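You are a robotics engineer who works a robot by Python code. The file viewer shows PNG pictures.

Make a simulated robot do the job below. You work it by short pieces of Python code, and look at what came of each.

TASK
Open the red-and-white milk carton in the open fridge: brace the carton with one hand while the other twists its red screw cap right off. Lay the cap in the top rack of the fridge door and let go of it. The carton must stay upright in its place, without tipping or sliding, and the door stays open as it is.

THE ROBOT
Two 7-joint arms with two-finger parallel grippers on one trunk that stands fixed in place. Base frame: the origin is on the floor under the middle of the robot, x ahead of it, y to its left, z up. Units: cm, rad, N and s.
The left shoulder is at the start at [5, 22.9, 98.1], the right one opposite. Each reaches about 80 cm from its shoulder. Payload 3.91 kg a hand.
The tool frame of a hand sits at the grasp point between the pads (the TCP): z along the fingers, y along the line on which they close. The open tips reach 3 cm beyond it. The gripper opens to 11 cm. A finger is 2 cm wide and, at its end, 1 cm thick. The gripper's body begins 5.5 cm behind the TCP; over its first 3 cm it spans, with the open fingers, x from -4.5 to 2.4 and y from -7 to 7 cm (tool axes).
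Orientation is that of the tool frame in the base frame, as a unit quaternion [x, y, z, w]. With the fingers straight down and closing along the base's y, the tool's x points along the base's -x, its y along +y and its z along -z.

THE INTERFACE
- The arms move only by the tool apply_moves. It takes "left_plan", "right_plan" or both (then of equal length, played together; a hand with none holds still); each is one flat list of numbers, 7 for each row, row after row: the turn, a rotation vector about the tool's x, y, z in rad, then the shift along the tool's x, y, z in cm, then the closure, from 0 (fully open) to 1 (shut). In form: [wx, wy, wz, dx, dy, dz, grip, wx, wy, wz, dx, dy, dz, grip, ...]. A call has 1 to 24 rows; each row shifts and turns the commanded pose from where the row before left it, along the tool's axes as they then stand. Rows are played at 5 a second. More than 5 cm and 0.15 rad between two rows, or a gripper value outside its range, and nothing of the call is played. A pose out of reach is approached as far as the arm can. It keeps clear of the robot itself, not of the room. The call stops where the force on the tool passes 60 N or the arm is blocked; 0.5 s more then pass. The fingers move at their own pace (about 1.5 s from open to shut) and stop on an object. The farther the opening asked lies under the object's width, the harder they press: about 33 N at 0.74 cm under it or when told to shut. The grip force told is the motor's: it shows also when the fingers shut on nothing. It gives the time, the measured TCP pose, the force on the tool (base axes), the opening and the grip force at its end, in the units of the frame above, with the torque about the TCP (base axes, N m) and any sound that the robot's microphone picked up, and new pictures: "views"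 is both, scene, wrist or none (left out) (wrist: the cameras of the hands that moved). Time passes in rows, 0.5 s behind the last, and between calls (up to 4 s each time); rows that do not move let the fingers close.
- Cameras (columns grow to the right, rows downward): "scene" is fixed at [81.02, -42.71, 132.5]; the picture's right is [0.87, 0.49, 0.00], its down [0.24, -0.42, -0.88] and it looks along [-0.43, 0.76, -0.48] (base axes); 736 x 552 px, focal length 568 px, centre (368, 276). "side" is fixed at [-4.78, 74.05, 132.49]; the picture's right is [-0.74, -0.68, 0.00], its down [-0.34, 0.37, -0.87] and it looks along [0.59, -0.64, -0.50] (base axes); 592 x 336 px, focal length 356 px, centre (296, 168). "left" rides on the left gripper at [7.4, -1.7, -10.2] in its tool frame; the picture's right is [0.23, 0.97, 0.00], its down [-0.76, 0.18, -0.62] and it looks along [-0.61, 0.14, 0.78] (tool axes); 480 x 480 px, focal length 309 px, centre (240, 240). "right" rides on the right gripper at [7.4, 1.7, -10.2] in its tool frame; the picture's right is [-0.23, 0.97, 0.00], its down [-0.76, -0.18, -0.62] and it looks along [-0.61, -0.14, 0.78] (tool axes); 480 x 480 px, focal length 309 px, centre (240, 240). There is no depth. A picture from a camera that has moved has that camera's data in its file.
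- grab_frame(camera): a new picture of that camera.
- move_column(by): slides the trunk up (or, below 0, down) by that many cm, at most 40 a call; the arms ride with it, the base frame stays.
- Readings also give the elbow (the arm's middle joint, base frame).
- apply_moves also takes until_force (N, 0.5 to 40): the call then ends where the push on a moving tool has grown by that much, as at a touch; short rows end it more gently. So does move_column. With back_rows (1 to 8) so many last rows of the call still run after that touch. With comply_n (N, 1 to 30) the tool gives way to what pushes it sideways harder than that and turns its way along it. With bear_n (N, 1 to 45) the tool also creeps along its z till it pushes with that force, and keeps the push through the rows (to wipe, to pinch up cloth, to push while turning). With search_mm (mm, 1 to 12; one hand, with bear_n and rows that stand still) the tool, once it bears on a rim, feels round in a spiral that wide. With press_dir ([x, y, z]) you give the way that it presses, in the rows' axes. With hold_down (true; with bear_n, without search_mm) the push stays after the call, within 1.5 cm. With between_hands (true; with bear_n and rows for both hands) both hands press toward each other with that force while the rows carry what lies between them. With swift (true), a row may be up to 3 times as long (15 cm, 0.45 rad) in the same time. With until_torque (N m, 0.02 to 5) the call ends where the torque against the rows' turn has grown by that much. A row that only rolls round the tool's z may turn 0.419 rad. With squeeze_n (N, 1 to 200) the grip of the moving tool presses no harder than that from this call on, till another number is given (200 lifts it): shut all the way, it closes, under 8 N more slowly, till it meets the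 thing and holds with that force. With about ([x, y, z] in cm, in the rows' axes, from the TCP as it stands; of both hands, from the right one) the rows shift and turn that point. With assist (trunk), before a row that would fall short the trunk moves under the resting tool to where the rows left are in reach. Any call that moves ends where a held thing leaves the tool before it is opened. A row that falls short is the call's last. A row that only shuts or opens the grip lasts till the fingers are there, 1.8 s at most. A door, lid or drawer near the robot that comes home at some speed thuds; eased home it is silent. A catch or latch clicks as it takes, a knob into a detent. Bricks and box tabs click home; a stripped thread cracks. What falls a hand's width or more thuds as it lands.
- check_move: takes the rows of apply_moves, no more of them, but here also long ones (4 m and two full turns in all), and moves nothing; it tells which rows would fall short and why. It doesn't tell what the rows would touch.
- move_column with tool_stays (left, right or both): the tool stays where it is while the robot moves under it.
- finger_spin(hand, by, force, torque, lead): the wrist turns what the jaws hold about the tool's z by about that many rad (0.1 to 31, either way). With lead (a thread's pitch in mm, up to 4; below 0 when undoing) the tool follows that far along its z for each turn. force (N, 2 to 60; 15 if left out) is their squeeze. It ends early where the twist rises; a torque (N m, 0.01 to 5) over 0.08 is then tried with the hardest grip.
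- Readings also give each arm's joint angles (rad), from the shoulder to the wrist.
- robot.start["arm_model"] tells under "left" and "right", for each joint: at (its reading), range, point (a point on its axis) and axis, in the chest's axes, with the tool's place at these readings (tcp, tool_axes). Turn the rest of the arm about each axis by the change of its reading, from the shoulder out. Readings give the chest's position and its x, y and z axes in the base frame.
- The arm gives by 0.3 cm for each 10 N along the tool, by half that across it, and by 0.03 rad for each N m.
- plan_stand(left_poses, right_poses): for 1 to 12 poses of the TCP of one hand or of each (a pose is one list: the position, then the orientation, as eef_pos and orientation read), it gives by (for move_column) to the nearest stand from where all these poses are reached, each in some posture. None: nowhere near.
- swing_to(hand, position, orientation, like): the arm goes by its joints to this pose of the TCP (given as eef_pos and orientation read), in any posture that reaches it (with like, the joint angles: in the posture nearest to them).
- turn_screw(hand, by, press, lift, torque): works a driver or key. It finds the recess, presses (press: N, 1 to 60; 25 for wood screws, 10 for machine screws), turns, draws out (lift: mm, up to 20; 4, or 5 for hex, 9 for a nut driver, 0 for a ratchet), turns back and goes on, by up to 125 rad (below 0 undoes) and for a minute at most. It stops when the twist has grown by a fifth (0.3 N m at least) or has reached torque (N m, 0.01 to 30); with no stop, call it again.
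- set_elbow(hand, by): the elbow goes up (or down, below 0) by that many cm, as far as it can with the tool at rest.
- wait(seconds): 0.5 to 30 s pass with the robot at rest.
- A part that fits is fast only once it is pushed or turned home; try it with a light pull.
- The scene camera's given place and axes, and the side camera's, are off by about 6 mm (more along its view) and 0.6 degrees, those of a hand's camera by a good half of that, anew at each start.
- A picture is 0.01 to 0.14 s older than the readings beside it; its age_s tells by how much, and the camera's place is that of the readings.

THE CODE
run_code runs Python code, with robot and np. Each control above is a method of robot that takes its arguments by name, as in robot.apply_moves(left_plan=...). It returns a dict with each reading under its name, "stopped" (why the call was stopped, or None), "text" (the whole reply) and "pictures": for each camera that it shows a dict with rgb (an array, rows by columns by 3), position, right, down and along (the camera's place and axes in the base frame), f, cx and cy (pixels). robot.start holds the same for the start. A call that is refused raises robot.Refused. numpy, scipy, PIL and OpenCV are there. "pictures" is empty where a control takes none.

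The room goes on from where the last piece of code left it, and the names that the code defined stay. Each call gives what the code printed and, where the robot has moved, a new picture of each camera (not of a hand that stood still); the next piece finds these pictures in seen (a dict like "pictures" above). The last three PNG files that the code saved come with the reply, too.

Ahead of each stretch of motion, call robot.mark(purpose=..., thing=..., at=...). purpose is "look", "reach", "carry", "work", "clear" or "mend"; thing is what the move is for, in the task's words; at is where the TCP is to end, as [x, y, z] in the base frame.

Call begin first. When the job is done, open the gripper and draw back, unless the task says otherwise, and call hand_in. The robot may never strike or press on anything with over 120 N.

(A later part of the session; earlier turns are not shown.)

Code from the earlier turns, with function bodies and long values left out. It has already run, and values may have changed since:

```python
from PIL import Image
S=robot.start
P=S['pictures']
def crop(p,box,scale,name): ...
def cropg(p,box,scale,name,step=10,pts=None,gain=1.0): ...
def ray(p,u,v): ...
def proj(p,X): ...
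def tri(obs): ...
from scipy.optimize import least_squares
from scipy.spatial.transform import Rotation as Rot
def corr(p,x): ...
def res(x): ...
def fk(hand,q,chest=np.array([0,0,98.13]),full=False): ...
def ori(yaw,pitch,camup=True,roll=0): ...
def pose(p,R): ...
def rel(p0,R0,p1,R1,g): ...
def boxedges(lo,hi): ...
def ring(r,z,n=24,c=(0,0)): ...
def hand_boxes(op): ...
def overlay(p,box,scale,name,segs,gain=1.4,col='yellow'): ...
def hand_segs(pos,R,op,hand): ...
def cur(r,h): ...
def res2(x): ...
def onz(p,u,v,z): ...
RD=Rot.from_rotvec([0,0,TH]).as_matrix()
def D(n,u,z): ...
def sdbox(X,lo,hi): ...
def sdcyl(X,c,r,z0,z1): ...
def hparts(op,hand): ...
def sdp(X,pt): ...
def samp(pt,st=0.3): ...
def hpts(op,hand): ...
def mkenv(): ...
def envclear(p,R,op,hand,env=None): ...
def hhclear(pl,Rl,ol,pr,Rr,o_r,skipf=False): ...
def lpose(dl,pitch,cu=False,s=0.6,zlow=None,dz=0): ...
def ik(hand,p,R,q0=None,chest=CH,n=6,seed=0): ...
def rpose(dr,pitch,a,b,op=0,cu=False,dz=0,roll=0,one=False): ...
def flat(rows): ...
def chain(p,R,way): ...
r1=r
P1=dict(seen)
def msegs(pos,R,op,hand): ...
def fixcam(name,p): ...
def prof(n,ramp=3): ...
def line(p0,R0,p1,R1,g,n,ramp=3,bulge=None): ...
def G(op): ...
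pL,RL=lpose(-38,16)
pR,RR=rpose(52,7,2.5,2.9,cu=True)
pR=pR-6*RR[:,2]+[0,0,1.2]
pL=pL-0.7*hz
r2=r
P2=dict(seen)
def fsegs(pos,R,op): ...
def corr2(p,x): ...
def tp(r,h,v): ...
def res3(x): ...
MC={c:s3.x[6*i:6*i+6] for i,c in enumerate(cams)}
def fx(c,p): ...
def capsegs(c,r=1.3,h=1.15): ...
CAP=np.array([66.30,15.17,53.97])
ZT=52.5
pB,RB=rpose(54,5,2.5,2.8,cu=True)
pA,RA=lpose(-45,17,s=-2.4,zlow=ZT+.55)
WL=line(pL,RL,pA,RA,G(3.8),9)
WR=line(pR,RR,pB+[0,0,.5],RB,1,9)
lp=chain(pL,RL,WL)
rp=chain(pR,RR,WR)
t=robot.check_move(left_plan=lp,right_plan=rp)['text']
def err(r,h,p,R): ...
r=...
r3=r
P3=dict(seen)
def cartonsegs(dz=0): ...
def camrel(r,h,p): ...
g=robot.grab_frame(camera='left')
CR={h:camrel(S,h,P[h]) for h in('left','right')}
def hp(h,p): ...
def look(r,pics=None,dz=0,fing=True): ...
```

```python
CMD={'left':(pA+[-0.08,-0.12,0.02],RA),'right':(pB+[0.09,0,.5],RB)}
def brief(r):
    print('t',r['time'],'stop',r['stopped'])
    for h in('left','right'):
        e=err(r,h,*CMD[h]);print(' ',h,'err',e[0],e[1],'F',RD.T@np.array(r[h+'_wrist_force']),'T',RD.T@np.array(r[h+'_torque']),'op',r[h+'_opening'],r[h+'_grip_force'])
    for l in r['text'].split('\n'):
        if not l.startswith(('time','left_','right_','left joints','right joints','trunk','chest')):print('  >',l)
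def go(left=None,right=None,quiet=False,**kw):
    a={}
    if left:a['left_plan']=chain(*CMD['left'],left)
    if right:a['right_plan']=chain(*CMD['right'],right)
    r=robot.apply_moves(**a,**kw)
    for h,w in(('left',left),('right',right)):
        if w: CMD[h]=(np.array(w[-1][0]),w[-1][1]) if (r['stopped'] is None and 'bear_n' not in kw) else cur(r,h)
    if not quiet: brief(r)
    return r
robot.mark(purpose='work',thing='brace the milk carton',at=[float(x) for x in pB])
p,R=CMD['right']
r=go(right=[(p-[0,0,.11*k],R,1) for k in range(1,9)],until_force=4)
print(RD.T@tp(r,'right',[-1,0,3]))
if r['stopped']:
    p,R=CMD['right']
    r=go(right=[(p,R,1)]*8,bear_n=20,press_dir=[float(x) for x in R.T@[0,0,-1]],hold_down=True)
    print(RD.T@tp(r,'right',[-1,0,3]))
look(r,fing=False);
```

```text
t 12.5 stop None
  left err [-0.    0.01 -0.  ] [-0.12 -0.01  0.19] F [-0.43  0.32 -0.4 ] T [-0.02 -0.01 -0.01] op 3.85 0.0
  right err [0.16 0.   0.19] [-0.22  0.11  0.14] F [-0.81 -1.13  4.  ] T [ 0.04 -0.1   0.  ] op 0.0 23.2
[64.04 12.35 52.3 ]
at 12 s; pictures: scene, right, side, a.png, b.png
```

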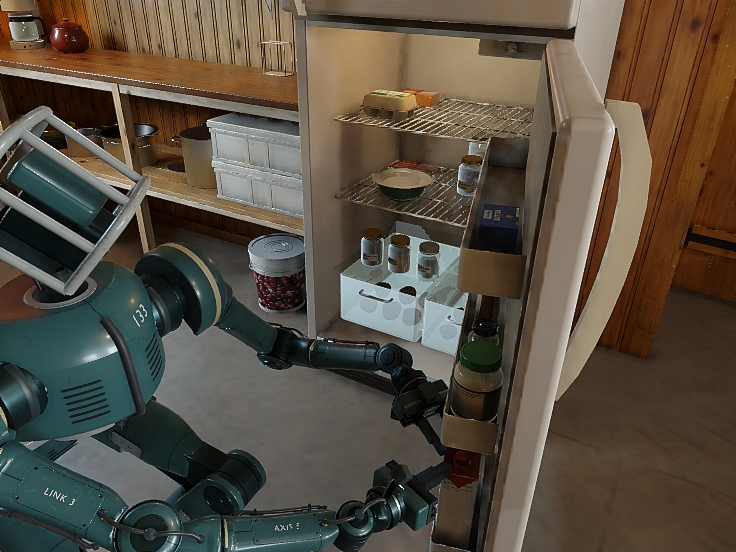

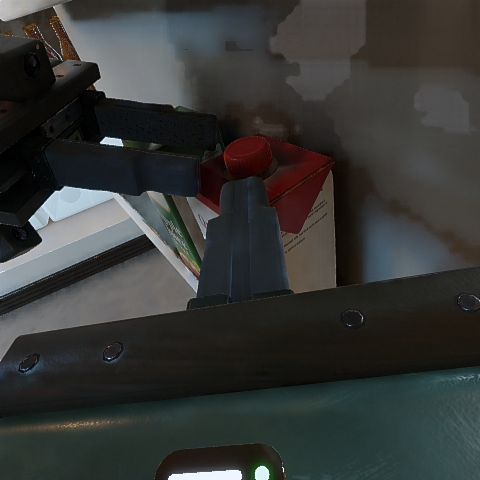

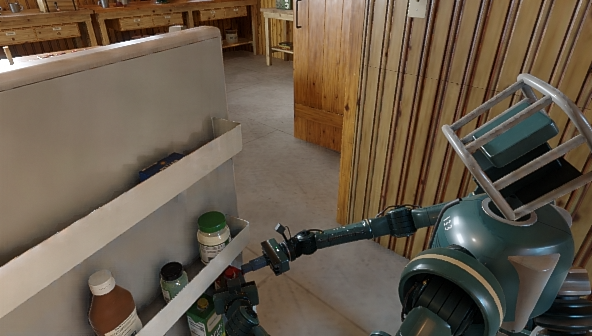

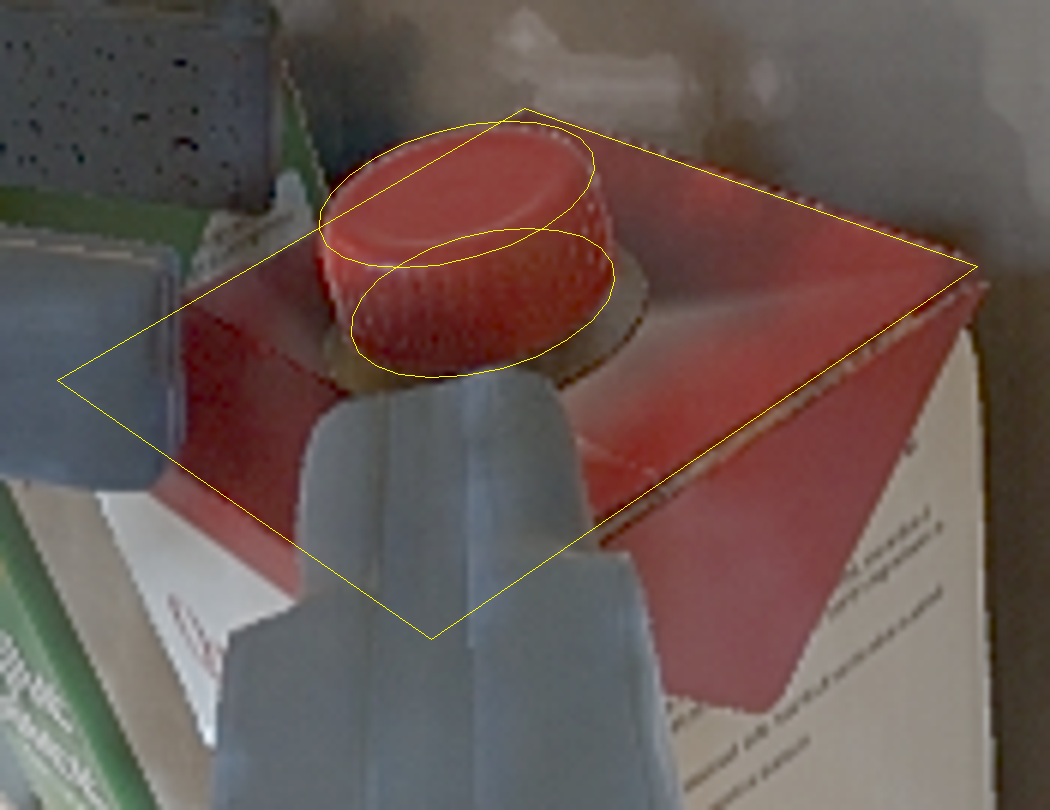

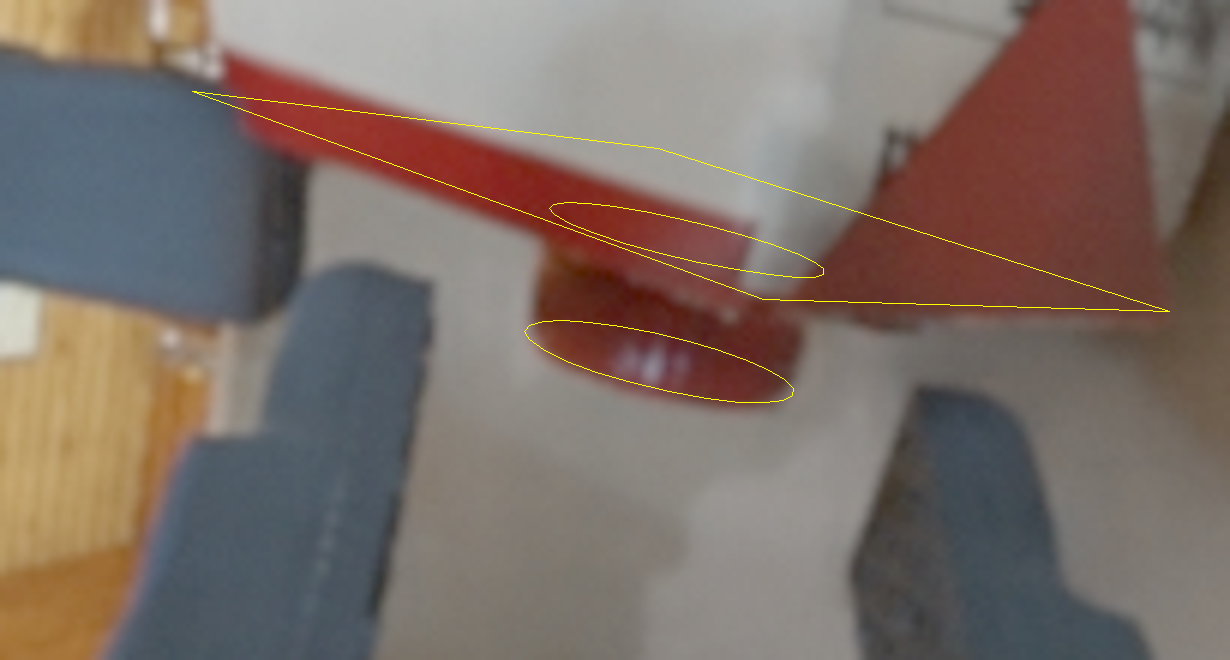

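```python
p,R=CMD['right']
r=go(right=[(p,R,1)]*8,bear_n=20,press_dir=[float(x) for x in R.T@[0,0,-1]],hold_down=True)
print(RD.T@tp(r,'right',[-1,0,3]));print(r['text'])
P4=look(r,fing=False);
```

```text
t 14.2 stop None
  left err [-0.02  0.06  0.06] [-0.12 -0.2   0.25] F [-0.32 -0.43  0.  ] T [ 0.03 -0.01  0.  ] op 3.85 0.0
  right err [0. 0. 0.] [0. 0. 0.] F [-0.61 -2.32 19.9 ] T [ 0.4  -0.37 -0.04] op 0.0 23.3
[63.88 12.68 52.05]
time: 14.2
left_eef_pos: [55.84, 33.99, 54.96]
left_orientation: [0.208, 0.775, -0.154, 0.576]
left_wrist_force: [-0.2, -0.5, 0.0]
left_mean force: [-0.01, 0.01, 0.05]
left_torque: [0.03, 0.0, 0.0]
left_opening: 3.85
left_grip_force: 0.0
left_joint angles: [0.157, 0.63, 0.087, 1.656, 1.407, -0.785, -0.782]
left_elbow: [11.03, 41.14, 53.57]
right_eef_pos: [57.49, 25.78, 53.22]
right_orientation: [0.599, 0.412, 0.567, -0.388]
right_wrist_force: [0.0, -2.4, 19.9]
right_mean force: [-0.28, -1.71, 14.76]
right_still pressing with: 20
right_torque: [0.48, -0.26, -0.04]
right_opening: 0.0
right_grip_force: 23.3
right_joint angles: [0.979, -0.321, -1.159, 0.489, -0.414, 0.449, -2.004]
right_elbow: [29.43, -11.43, 62.48]
right joints allow a turn about the tool's z of: [5.411, -1.047]
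trunk travel left (down, up): [-0.1, 50.2]
chest position: [-0.06, -0.07, 78.12]
chest axes: [[1.0, 0.0, 0.0019], [0.0, 1.0, 0.001], [-0.0019, -0.001, 1.0]]
at 14 s; pictures: scene, right, side, a.png, b.png
```

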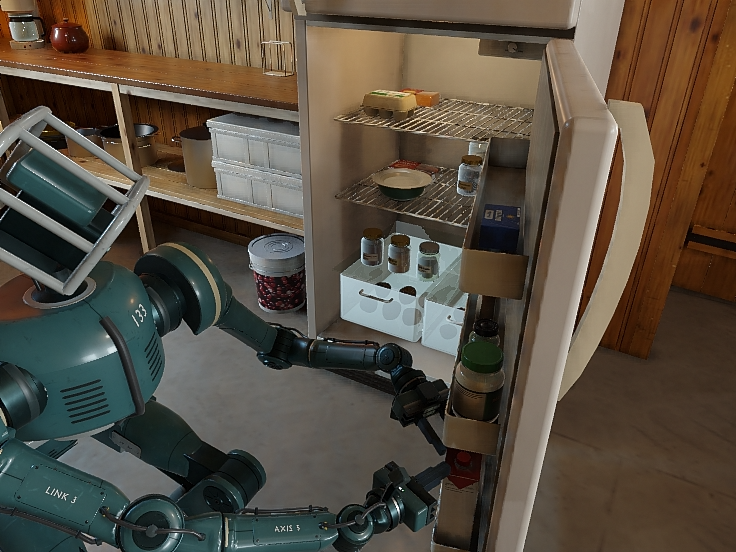

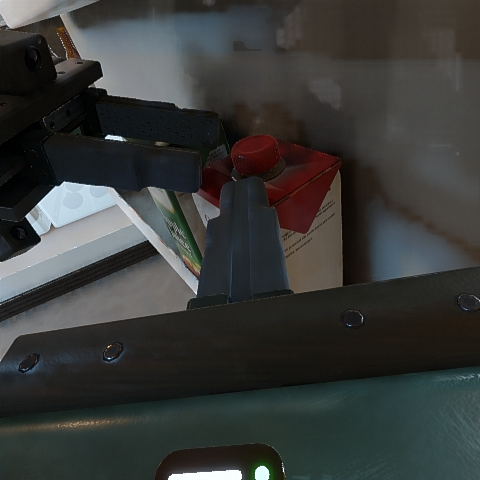

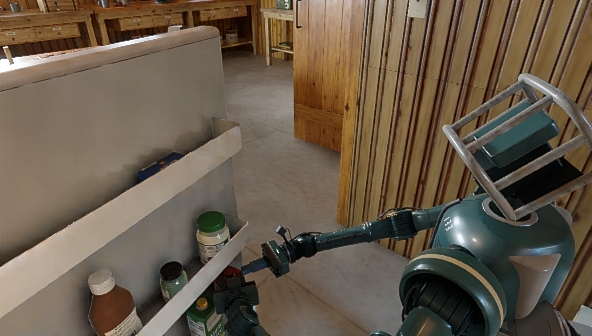

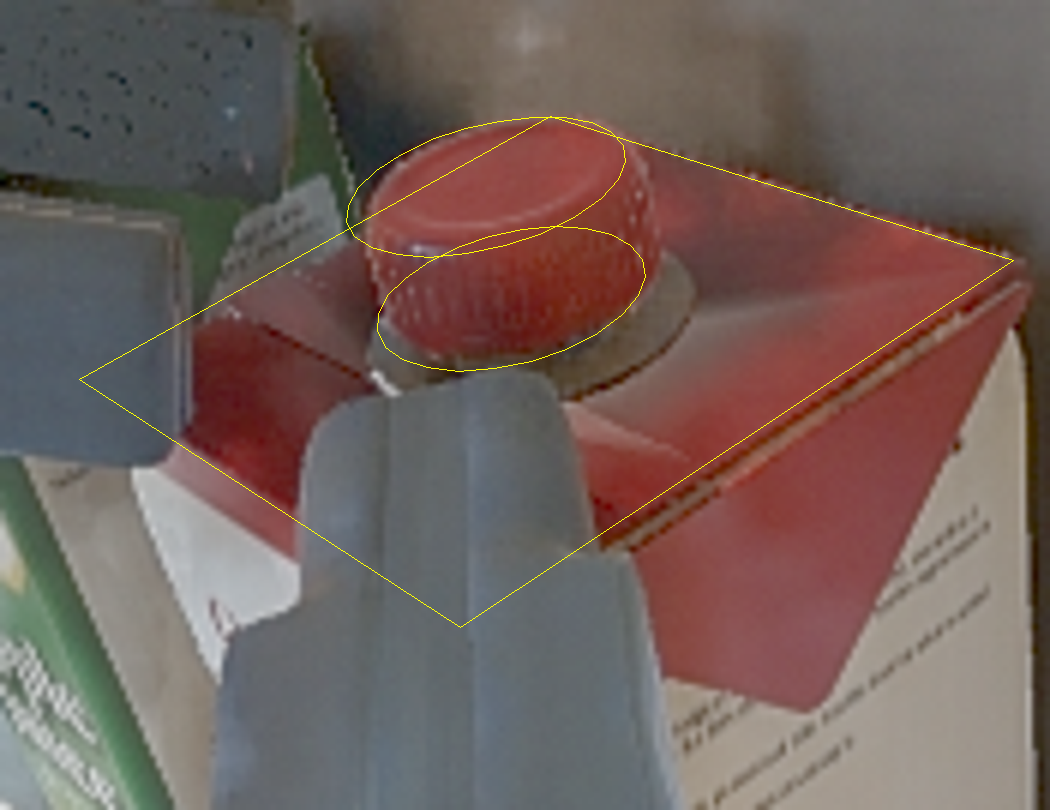

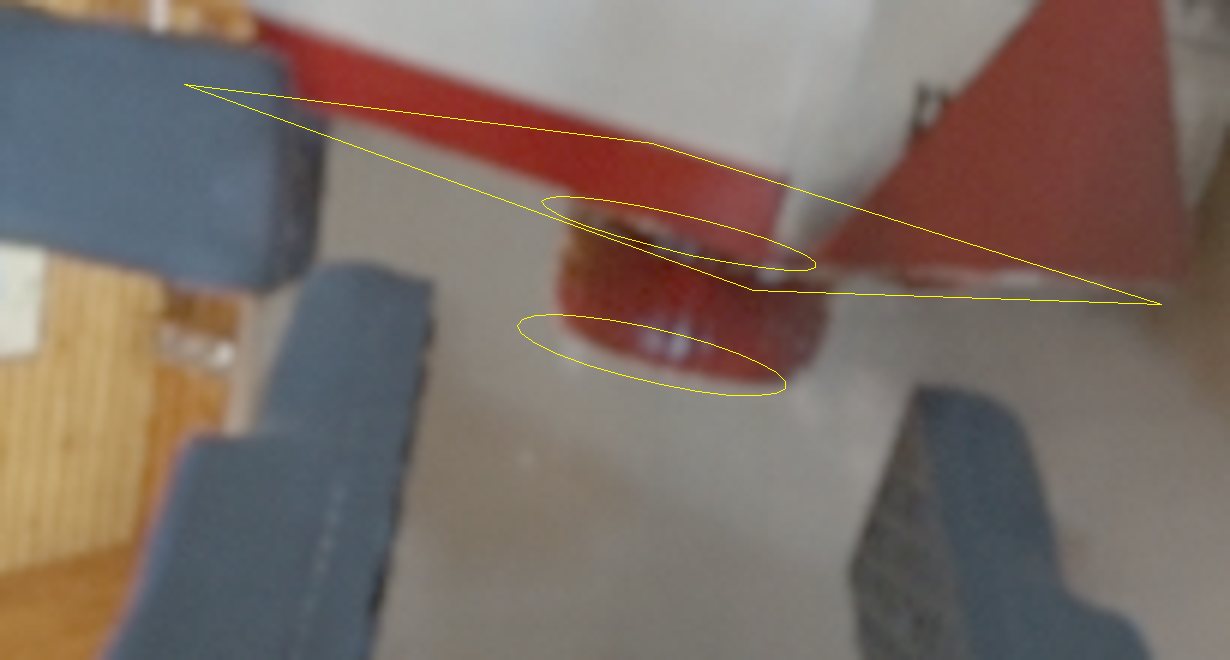

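```python
import cv2
P4=dict(seen);P4['left']=robot.grab_frame(camera='left')['pictures']['left']
def gray(p): return cv2.cvtColor(np.asarray(p['rgb']).astype('uint8'),cv2.COLOR_RGB2GRAY)
def shift(pa,pb,c,w=10,m=14):
    A=np.asarray(pa['rgb']).astype('float32');B=np.asarray(pb['rgb']).astype('float32');x,y=map(int,c)
    y0=max(y-w-m,0);x0=max(x-w-m,0)
    M=cv2.matchTemplate(B[y0:y+w+m,x0:x+w+m],A[y-w:y+w,x-w:x+w],cv2.TM_CCOEFF_NORMED)
    j,i=np.unravel_index(M.argmax(),M.shape)
    def sub(a,b,c): return 0.5*(a-c)/(a-2*b+c)
    dx=sub(*M[j,i-1:i+2]) if 0<i<M.shape[1]-1 else 0;dy=sub(*M[j-1:j+2,i]) if 0<j<M.shape[0]-1 else 0
    return np.array([i+dx+x0-(x-w),j+dy+y0-(y-w),M.max()])
for n,c in(('glid',(481,355)),('toprack',(462,250)),('botrack',(436,540)),('cap',(463,460)),('flap',(462,481)),('handle',(640,110))):
    print(n,shift(P['scene'],P4['scene'],c,w=8))
for c in((240,185),(315,125),(305,68),(240,105),(190,95),(262,22),(200,22),(440,190)):
    print(c,shift(P3['left'],P4['left'],c,w=10))
def side2(pa,pb,box,sc,name,gain=1.8):
    ims=[]
    for p in(pa,pb): cropg(p,box,sc,name,gain=gain);ims.append(np.array(Image.open(name)))
    Image.fromarray(np.hstack(ims)).save(name)
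side2(P['scene'],P4['scene'],(420,440,495,552),8,'a.png')
side2(P3['left'],P4['left'],(150,0,390,210),3,'b.png')
```

```text
glid [ 0.24 -0.44  0.61]
toprack [1.58 0.37 0.92]
botrack [1.97 0.92 0.83]
cap [1.34 1.29 0.72]
flap [0.78 1.28 0.82]
handle [2.71 0.49 0.96]
(240, 185) [ 4.19 -4.82  0.94]
(315, 125) [ 4.69 -6.84  0.97]
(305, 68) [ 5.16 -6.97  0.97]
(240, 105) [ 5.9  -7.85  0.99]
(190, 95) [ 5.81 -6.85  0.94]
(262, 22) [ 6.17 -6.38  0.99]
(200, 22) [ 5.85 -5.77  0.99]
(440, 190) [ 1.7  -4.08  0.99]
at 14 s; pictures: a.png, b.png
```

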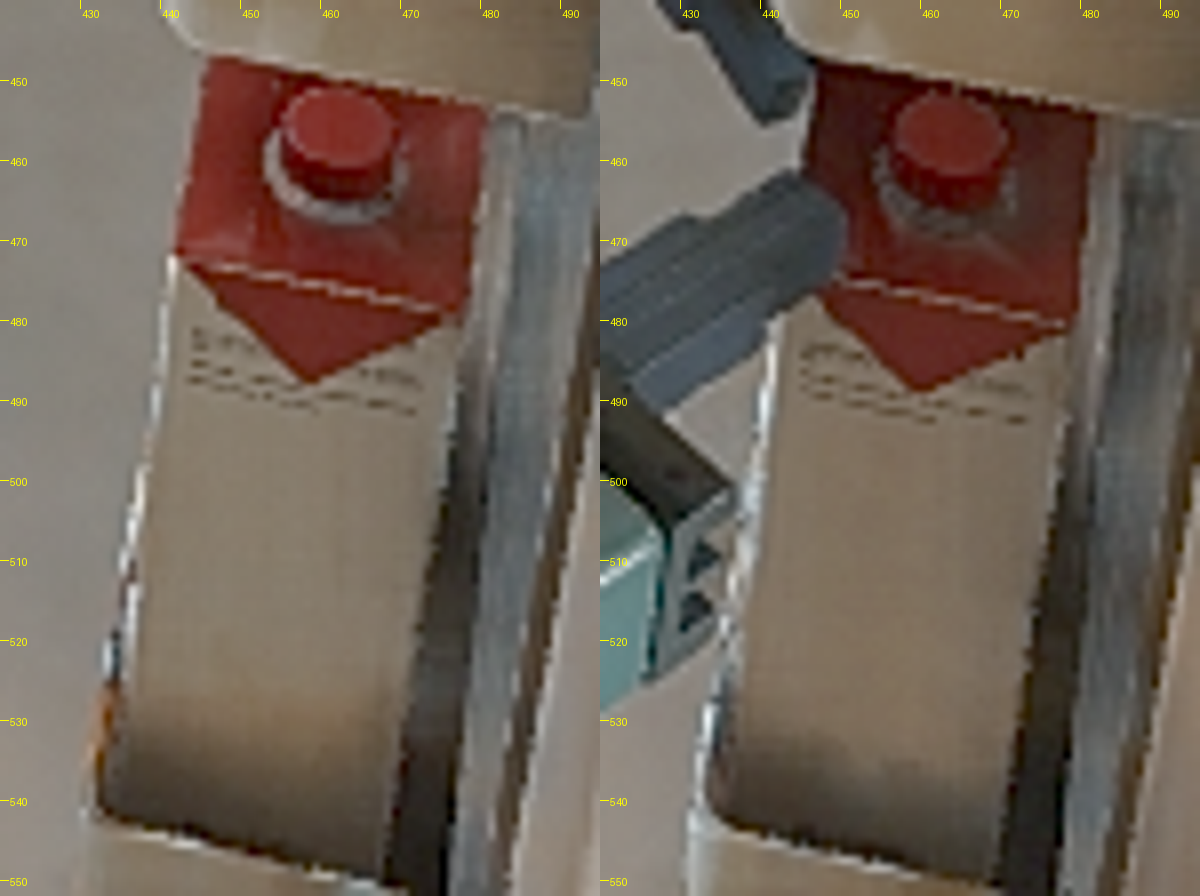

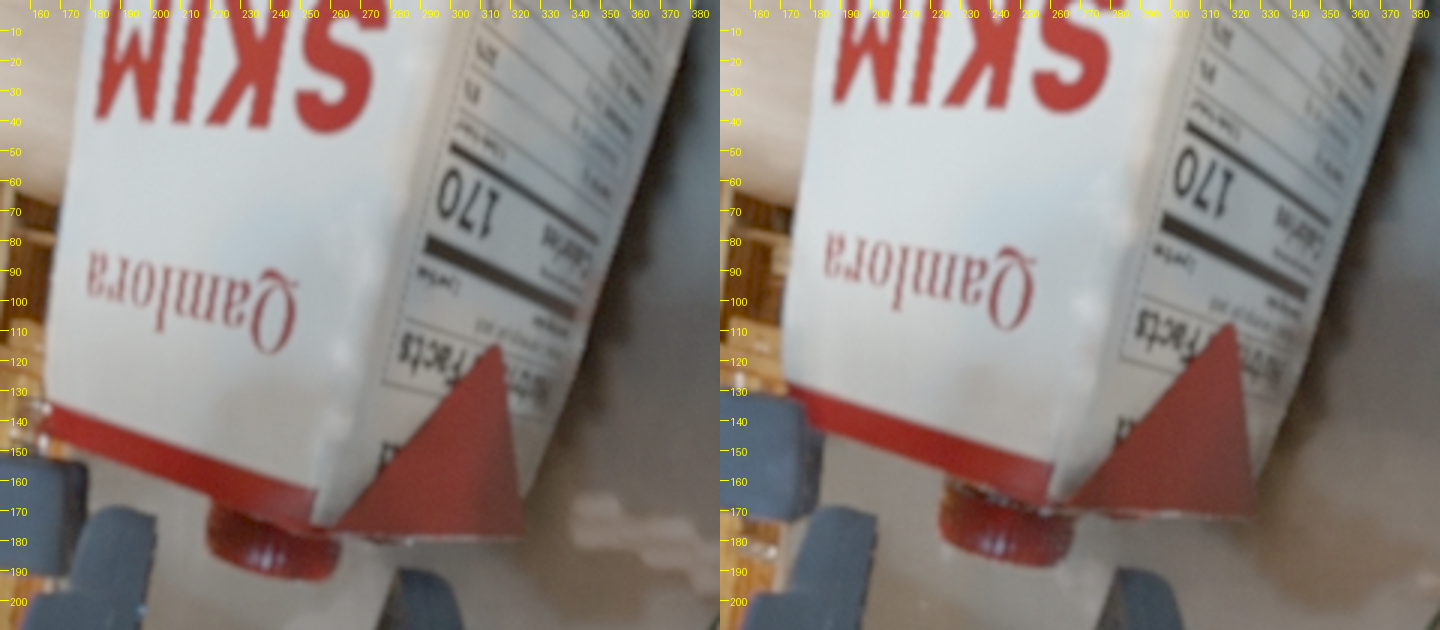

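```python
NOM={}
for h in('left','right'):
    L=[camrel(rr,h,pp[h]) for rr,pp in((S,P),(r1,P1),(r2,P2),(r3,P3))]
    NOM[h]=(np.mean([a for a,b in L],0),Rot.from_matrix([b for a,b in L]).mean().as_matrix())
def mkcam(h,p,R,x):
    M=R@NOM[h][1];return corr2(dict(position=p+R@NOM[h][0],right=M[:,0],down=M[:,1],along=M[:,2],f=309.2,cx=240,cy=240),x)
OWN={'left':[(-5.49,(125.8,155.7)),(5.49,(348.6,203.3)),(-2.11,(199.5,170.5)),(2.11,(286,189.3)),(-1.925,(201.8,172.2)),(1.925,(282.8,189.5))],
 'right':[(-5.5,(131.8,202.9)),(5.5,(364,154.2)),(0,(240.8,179.5))]}
MT={}
for h in OWN:
    f=lambda x:np.r_[(x[:3]-MC[h][:3])/0.002,(x[3:]-MC[h][3:])/0.2,np.concatenate([proj(mkcam(h,np.zeros(3),np.eye(3),x),[1,y,3])-uv for y,uv in OWN[h]])]
    s=least_squares(f,MC[h]);MT[h]=s.x;print(h,s.x*[57,57,57,1,1,1],s.fun[6:])
def fitcap(obs,tops):
    def f(x):
        o_=[]
        for p,uv in obs:
            o,d=ray(p,*uv);nn=np.cross(d,[0,0,1]);nn/=np.linalg.norm(nn);o_.append(abs((x[:3]-o)@nn)-x[3])
        for p,uv in tops:o_.append((proj(p,x[:3])-uv)[1]*0.05)
        return o_
    s=least_squares(f,np.r_[D(*CAP),1.3]);return RD.T@s.x[:3],s.x[3],s.fun
cl=mkcam('left',*CMD['left'],MT['left'])
prm=(cur(r,'right')[0]+P4['right']['position']-cur(r,'right')[1]@NOM['right'][0])/2
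cr=mkcam('right',prm,cur(r,'right')[1],MT['right'])
print(fitcap([(cl,(222.7,173)),(cl,(268,178)),(cr,(230.7,153)),(cr,(280.3,153))],[(cr,(253.3,144.7))]))
# left fingers as the right camera sees them
for v,uv in(([-1,1.925,3],(217,121)),([1,1.925,3],(217.5,148.5)),([-1,-1.925,3],(201.5,150.5))):
    print(proj(cr,CMD['left'][0]+CMD['left'][1]@v),uv)
# heights as the left camera sees them
def atdist(p,uv,X):
    o,d=ray(p,*uv);return RD.T@(o+d*np.linalg.norm((X-o)[:2])/np.linalg.norm(d[:2]))
print(atdist(cl,(243,187),D(66.55-1.1*.77,15.17+1.1*.64,54)),atdist(cl,(261,171),D(63.35,18.5,52.5)),atdist(cl,(329,172.5),D(69.75,18.5,52.5)))
```

```text
left [-0.18 -0.24 -0.19  0.09 -0.18 -0.19] [-0.15 -0.1   0.64 -0.18 -0.03  0.79 -0.79  0.21  1.57 -0.08 -1.21 -0.76]
right [ 0.23 -0.24  0.19 -0.32 -0.21  0.13] [-0.01  0.54 -0.39 -0.82  0.45  0.31]
(array([66.58, 15.18, 53.96]), np.float64(1.301567107418588), array([-0.04, -0.03,  0.04,  0.03,  0.  ]))
[219.45 121.07] (217, 121)
[218.96 152.56] (217.5, 148.5)
[204.52 153.11] (201.5, 150.5)
[65.71 15.89 53.67] [63.34 18.49 52.17] [69.75 18.49 52.07]
at 14 s; pictures: none, as the robot has not moved
```

```python
CAP=np.array([66.58,15.18,53.75]);ZT=52.17
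ENV={'wall':('b',[71.55,3,20],[79,80,122]),'mid':('b',[62.85,8.7,61.7],[71.6,69,69]),'top':('b',[62.8,8.7,91.9],[71.6,69,99]),'bot':('b',[62.8,8.7,30],[71.6,69,37.1]),
 'juice':('b',[63.1,23.75,30],[69.8,30.5,52.3]),'jcap':('c',np.array([66.42,27.1]),1.35,52,53.8)}
Rr=cur(r,'right')[1];print(RD.T@(prm+Rr@[-1,0,3]),np.degrees(RB.T@Rot.from_matrix(Rr@RB.T).as_rotvec()))
for pit in(17,18,19):
  for zl in(.35,.5):
    print(pit,zl,[(dl,)+envclear(*lpose(dl,pit,s=.45,zlow=ZT+zl),3.2,'left') for dl in(-48,-50,-52,-54,-56,-58)])
for dl in(-36,-32,-30,-28,-26,-24,-20): print(dl,[hhclear(*lpose(dl,18,s=.45,zlow=ZT+.45),op,prm-[0,0,.2],Rr,0) for op in(2.5,3.1)])
```

```text
[63.83 12.64 52.05] [ 0.16  1.76 -0.15]
17 0.35 [(-48, 0.92, 'body', 'jcap'), (-50, 0.63, 'body', 'jcap'), (-52, 0.36, 'body', 'jcap'), (-54, 0.2, 'body', 'jcap'), (-56, 0.13, 'body', 'jcap'), (-58, 0.13, 'body', 'jcap')]
17 0.5 [(-48, 0.91, 'box', 'mid'), (-50, 0.67, 'body', 'jcap'), (-52, 0.45, 'body', 'jcap'), (-54, 0.32, 'body', 'jcap'), (-56, 0.28, 'body', 'jcap'), (-58, 0.28, 'body', 'jcap')]
18 0.35 [(-48, 0.88, 'box', 'mid'), (-50, 0.68, 'body', 'jcap'), (-52, 0.47, 'body', 'jcap'), (-54, 0.34, 'body', 'jcap'), (-56, 0.3, 'body', 'jcap'), (-58, 0.25, 'box', 'mid')]
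18 0.5 [(-48, 0.74, 'box', 'mid'), (-50, 0.64, 'box', 'mid'), (-52, 0.53, 'box', 'mid'), (-54, 0.4, 'box', 'mid'), (-56, 0.27, 'box', 'mid'), (-58, 0.14, 'box', 'mid')]
19 0.35 [(-48, 0.7, 'box', 'mid'), (-50, 0.6, 'box', 'mid'), (-52, 0.48, 'box', 'mid'), (-54, 0.35, 'box', 'mid'), (-56, 0.23, 'box', 'mid'), (-58, 0.06, 'box', 'mid')]
19 0.5 [(-48, 0.58, 'box', 'mid'), (-50, 0.47, 'box', 'mid'), (-52, 0.36, 'box', 'mid'), (-54, 0.22, 'box', 'mid'), (-56, 0.09, 'box', 'mid'), (-58, -0.01, 'box', 'mid')]
-36 [(0.86, 'r:f-1_0', 'l:f-1_1'), (0.56, 'r:f-1_0', 'l:f-1_1')]
-32 [(0.73, 'r:f-1_0', 'l:f-1_1'), (0.43, 'r:f-1_0', 'l:f-1_1')]
-30 [(0.66, 'r:f-1_0', 'l:f-1_1'), (0.36, 'r:f-1_0', 'l:f-1_1')]
-28 [(0.58, 'r:f-1_0', 'l:f-1_1'), (0.28, 'r:f-1_0', 'l:f-1_1')]
-26 [(0.5, 'r:f-1_0', 'l:f-1_1'), (0.2, 'r:f-1_0', 'l:f-1_1')]
-24 [(0.42, 'r:f-1_0', 'l:f-1_1'), (0.12, 'r:f-1_0', 'l:f-1_1')]
-20 [(0.24, 'r:f-1_0', 'l:f-1_1'), (-0.06, 'r:f-1_0', 'l:f-1_1')]
at 14 s; pictures: none, as the robot has not moved
```

```python
PIT=18;SS=0.5;ZL=ZT+0.45
def LP(dl,dz=0): return lpose(dl,PIT,s=SS,zlow=ZL+dz)
pG,RG=LP(-50)
W=line(*CMD['left'],pG,RG,G(3.8),7)
print(min(envclear(a,b,3.8,'left') for a,b,g in W),min(hhclear(a,b,3.8,prm,Rr,0) for a,b,g in W))
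robot.mark(purpose='reach',thing='red screw cap',at=[float(x) for x in pG])
r=go(left=W,until_force=5)
P5=look(r,fing=False)
```

```text
(0.67, 'box', 'mid') (0.5, 'r:f1_0', 'l:f-1_0')
t 16.8 stop None
  left err [-0.12  0.22 -0.07] [ 0.17 -0.31  0.38] F [ 0.51 -0.03  0.6 ] T [ 0.02 -0.03 -0.01] op 3.85 0.1
  right err [-0.    0.02 -0.01] [-0.1   0.05  0.11] F [ 0.32 -1.94 18.8 ] T [ 0.41 -0.33  0.  ] op 0.0 23.2
at 17 s; pictures: scene, left, side, a.png, b.png
```

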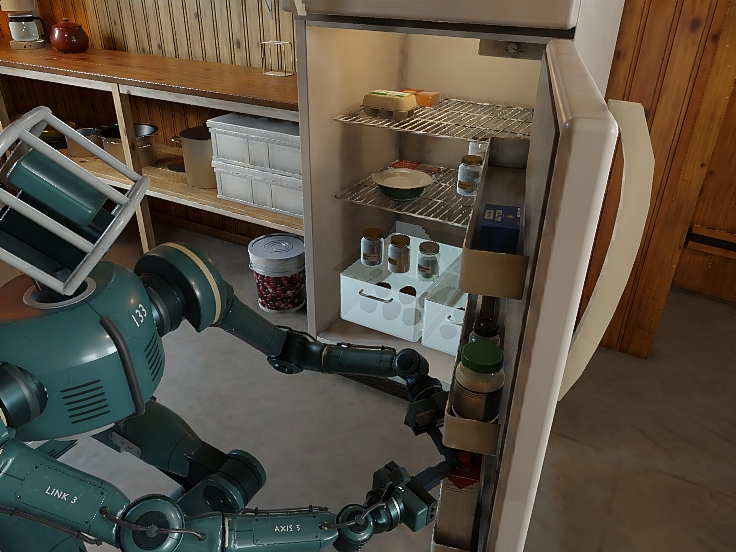

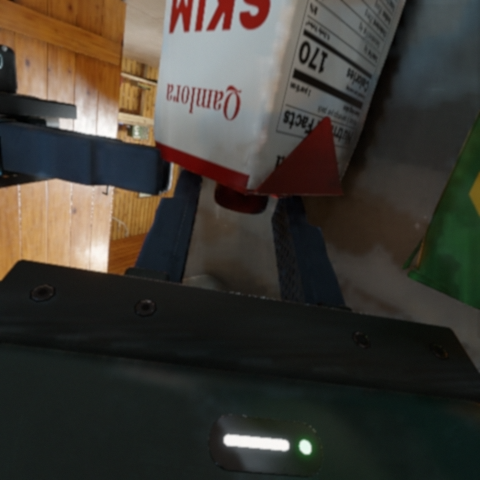

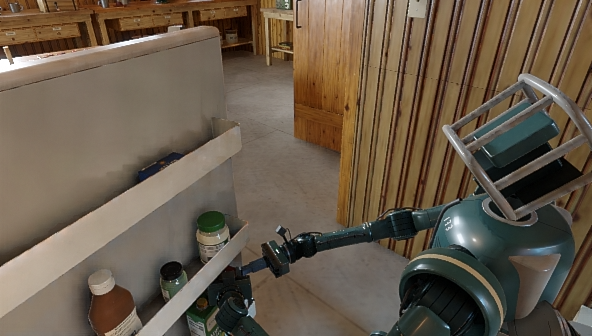

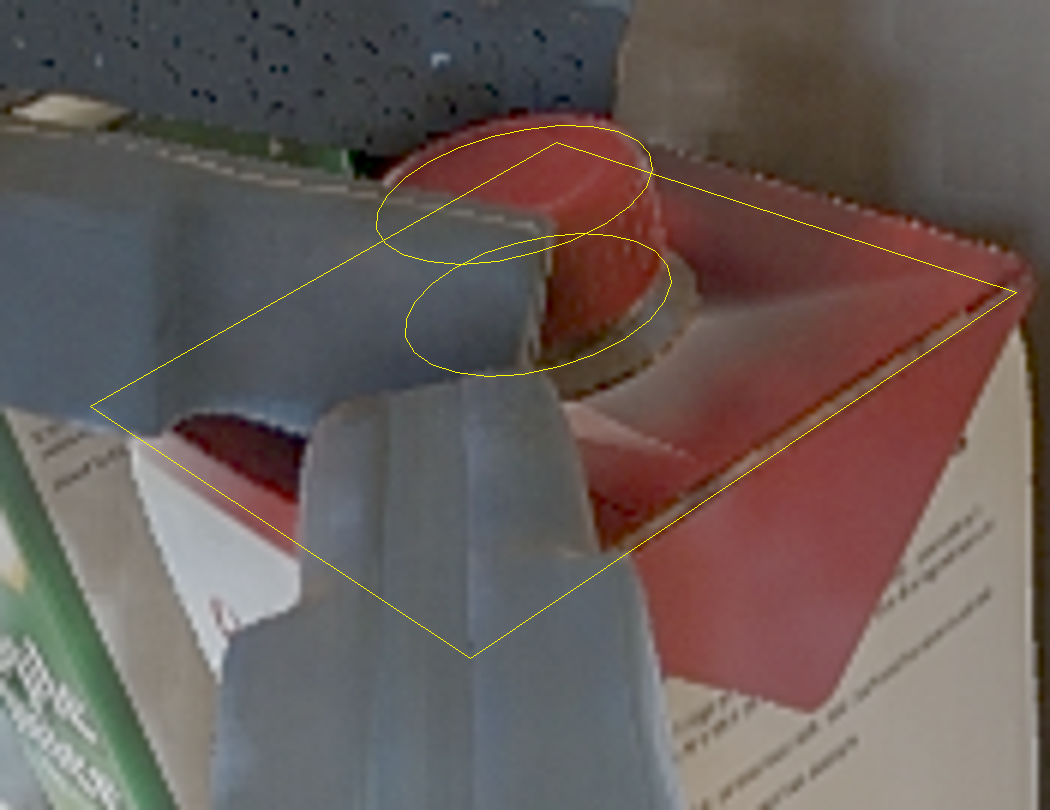

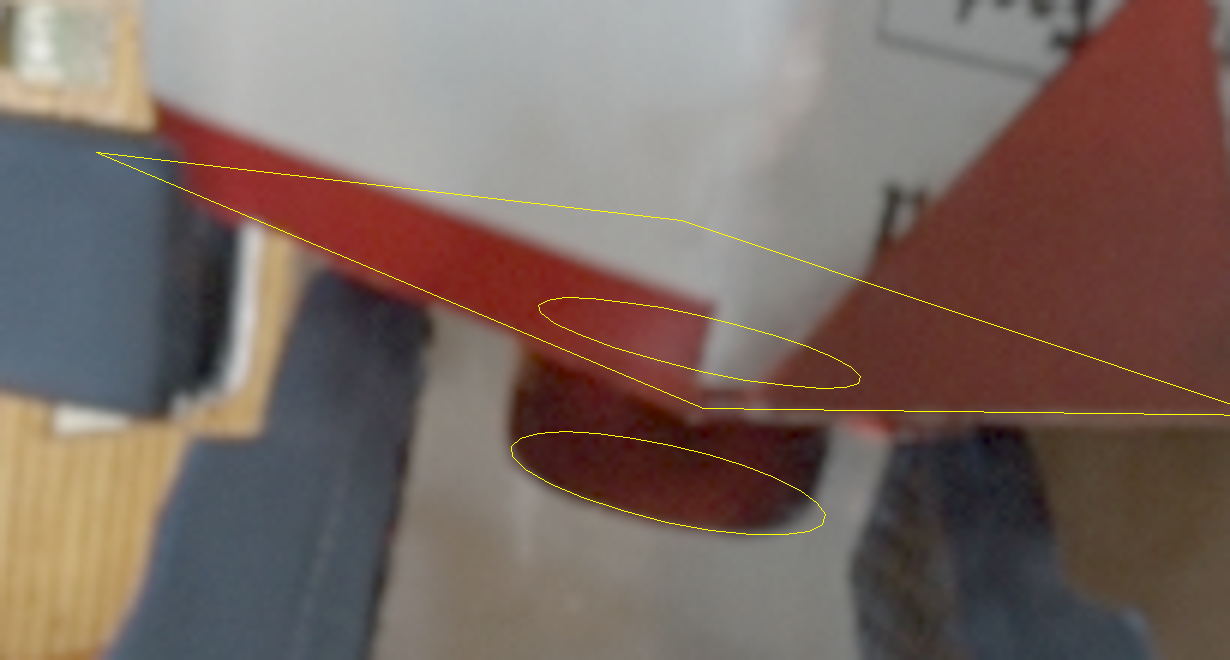

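```python
cl=mkcam('left',*CMD['left'],MT['left'])
print(fitcap([(cl,(130+512/6,125+420/6)),(cl,(130+824/6,125+460/6)),(cr,(230.7,153)),(cr,(280.3,153))],[(cr,(253.3,144.7))]))
q=dict(cr);q['rgb']=P5['right']['rgb']
overlay(q,(150,85,325,220),6,'a.png',fsegs(CMD['left'][0]+[0,0,.2],CMD['left'][1],3.85)+capsegs(D(*CAP)+[0,0,.2]),gain=2)
q=dict(cl);q['rgb']=P5['left']['rgb']
overlay(q,(130,125,335,235),6,'b.png',fsegs(*CMD['left'],3.85)+capsegs(D(*CAP)),gain=2)
cropg(P5['right'],(0,0,360,280),3,'c.png',gain=2,step=20)
```

```text
(array([66.6 , 15.21, 53.94]), np.float64(1.2844448825059083), array([-0.06, -0.05,  0.06,  0.05, -0.  ]))
at 17 s; pictures: a.png, b.png, c.png
```

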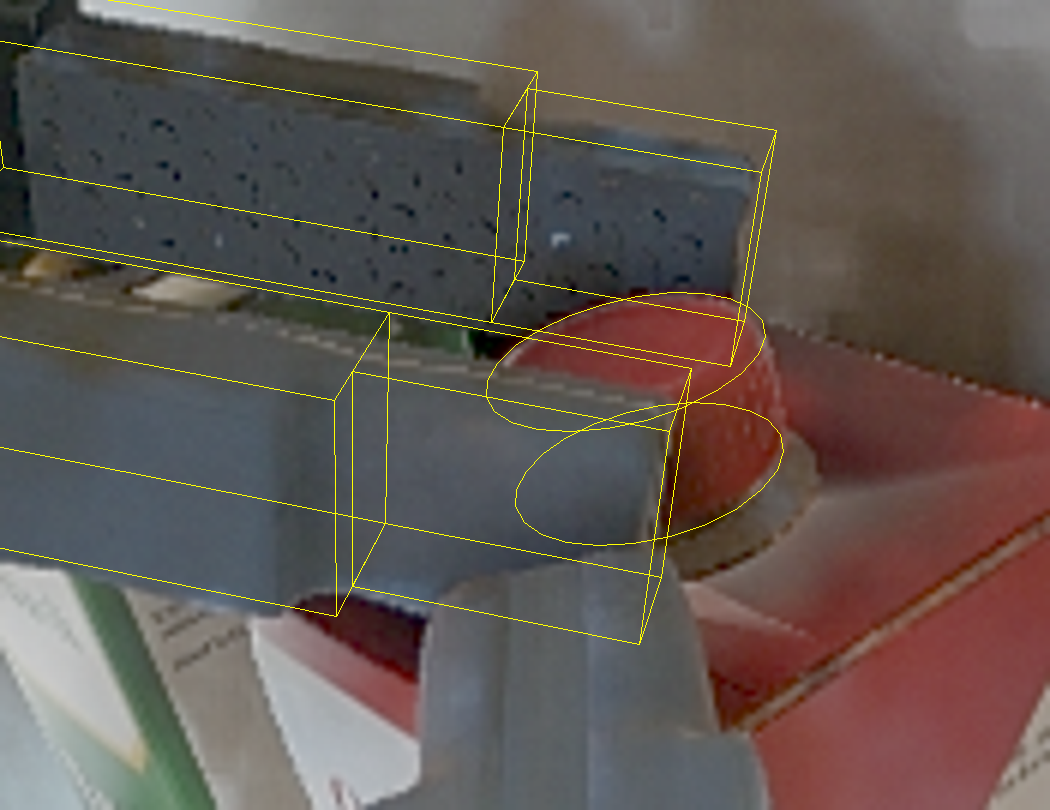

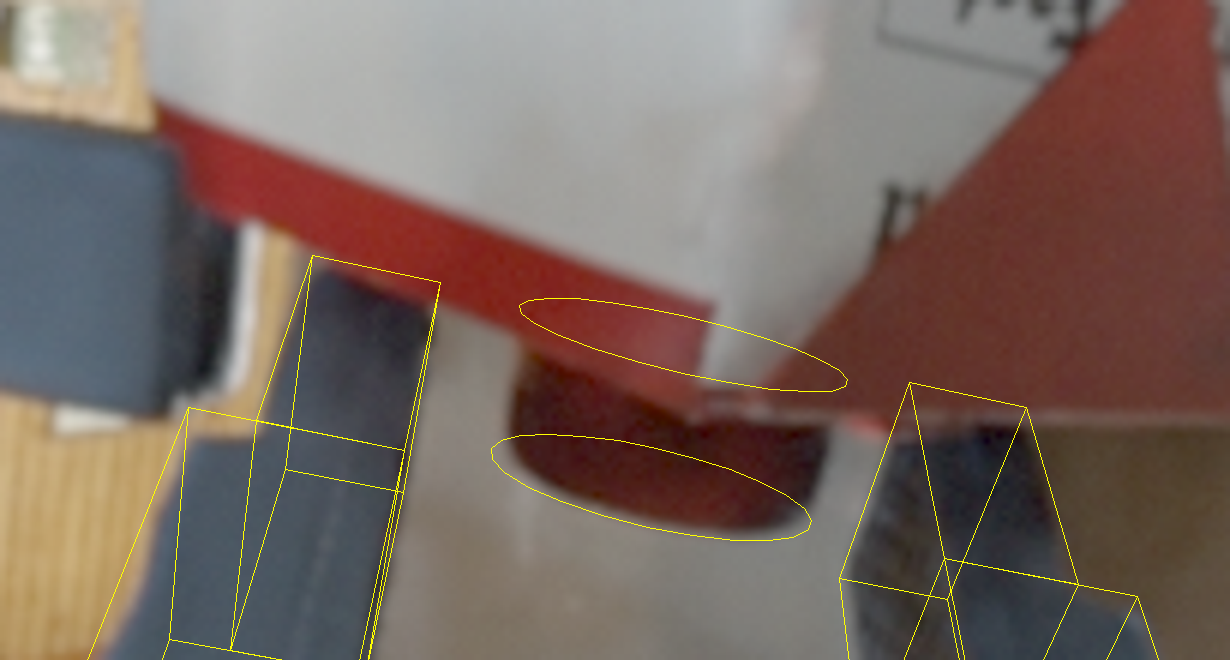

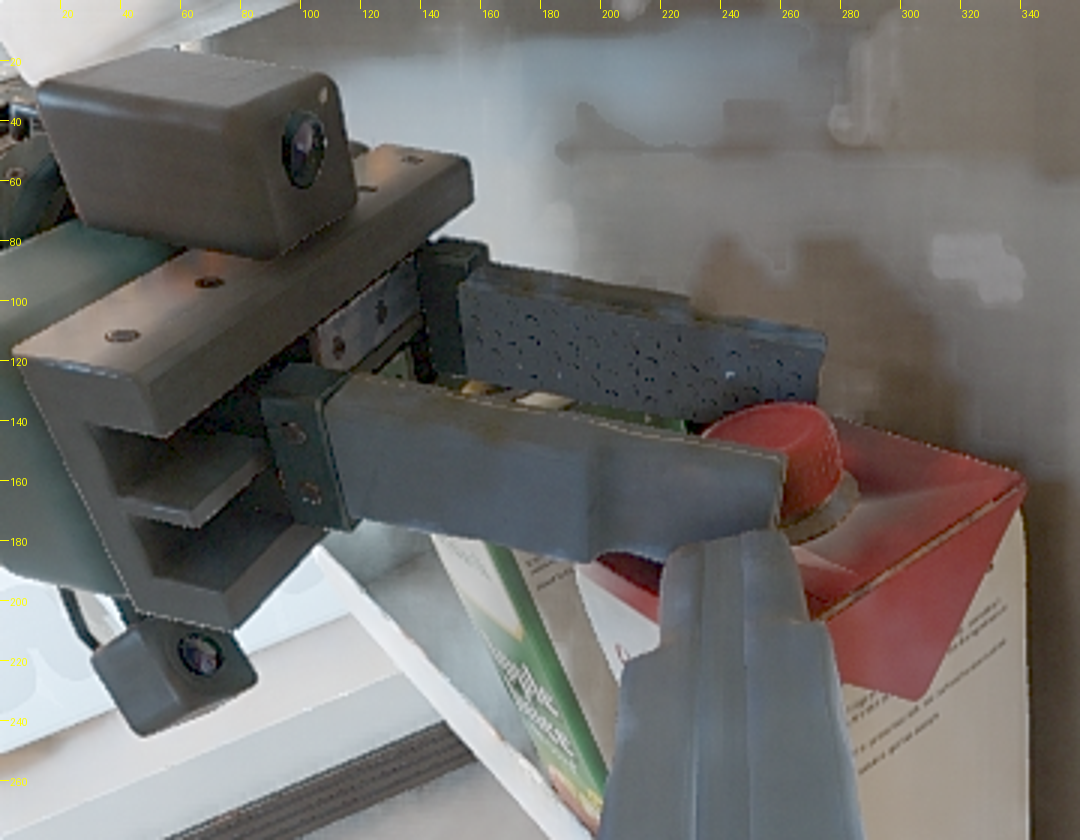

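```python
dC=np.array([0.23,-0.07,0]);CAP=CAP+dC
ENV={k:(('b',np.array(e[1])+dC,np.array(e[2])+dC) if e[0]=='b' else ('c',e[1]+dC[:2])+e[2:]) for k,e in ENV.items()}
pG,RG=LP(-50)
robot.mark(purpose='work',thing='red screw cap',at=[float(x) for x in pG])
r=go(left=line(*CMD['left'],pG,RG,G(3.3),2)+[(pG,RG,1)])
def view():
    pics={c:robot.grab_frame(camera=c)['pictures'][c] for c in('left','right')}
    cropg(pics['right'],(130,60,360,260),4,'a.png',gain=2,step=20);cropg(pics['left'],(120,90,370,250),4,'b.png',gain=2,step=20);return pics
P6=view()
```

```text
t 18.7 stop None
  left err [0.06 0.03 0.05] [-0.02 -0.16 -0.1 ] F [-0.55 -1.3   3.6 ] T [-0.08 -0.04  0.  ] op 2.61 33.3
  right err [ 0.07 -0.34 -2.65] [-1.32  1.24 -0.37] F [-0.02  0.73 -0.2 ] T [-0.02  0.01 -0.02] op 0.0 23.3
at 19 s; pictures: scene, right, left, side, a.png, b.png
```

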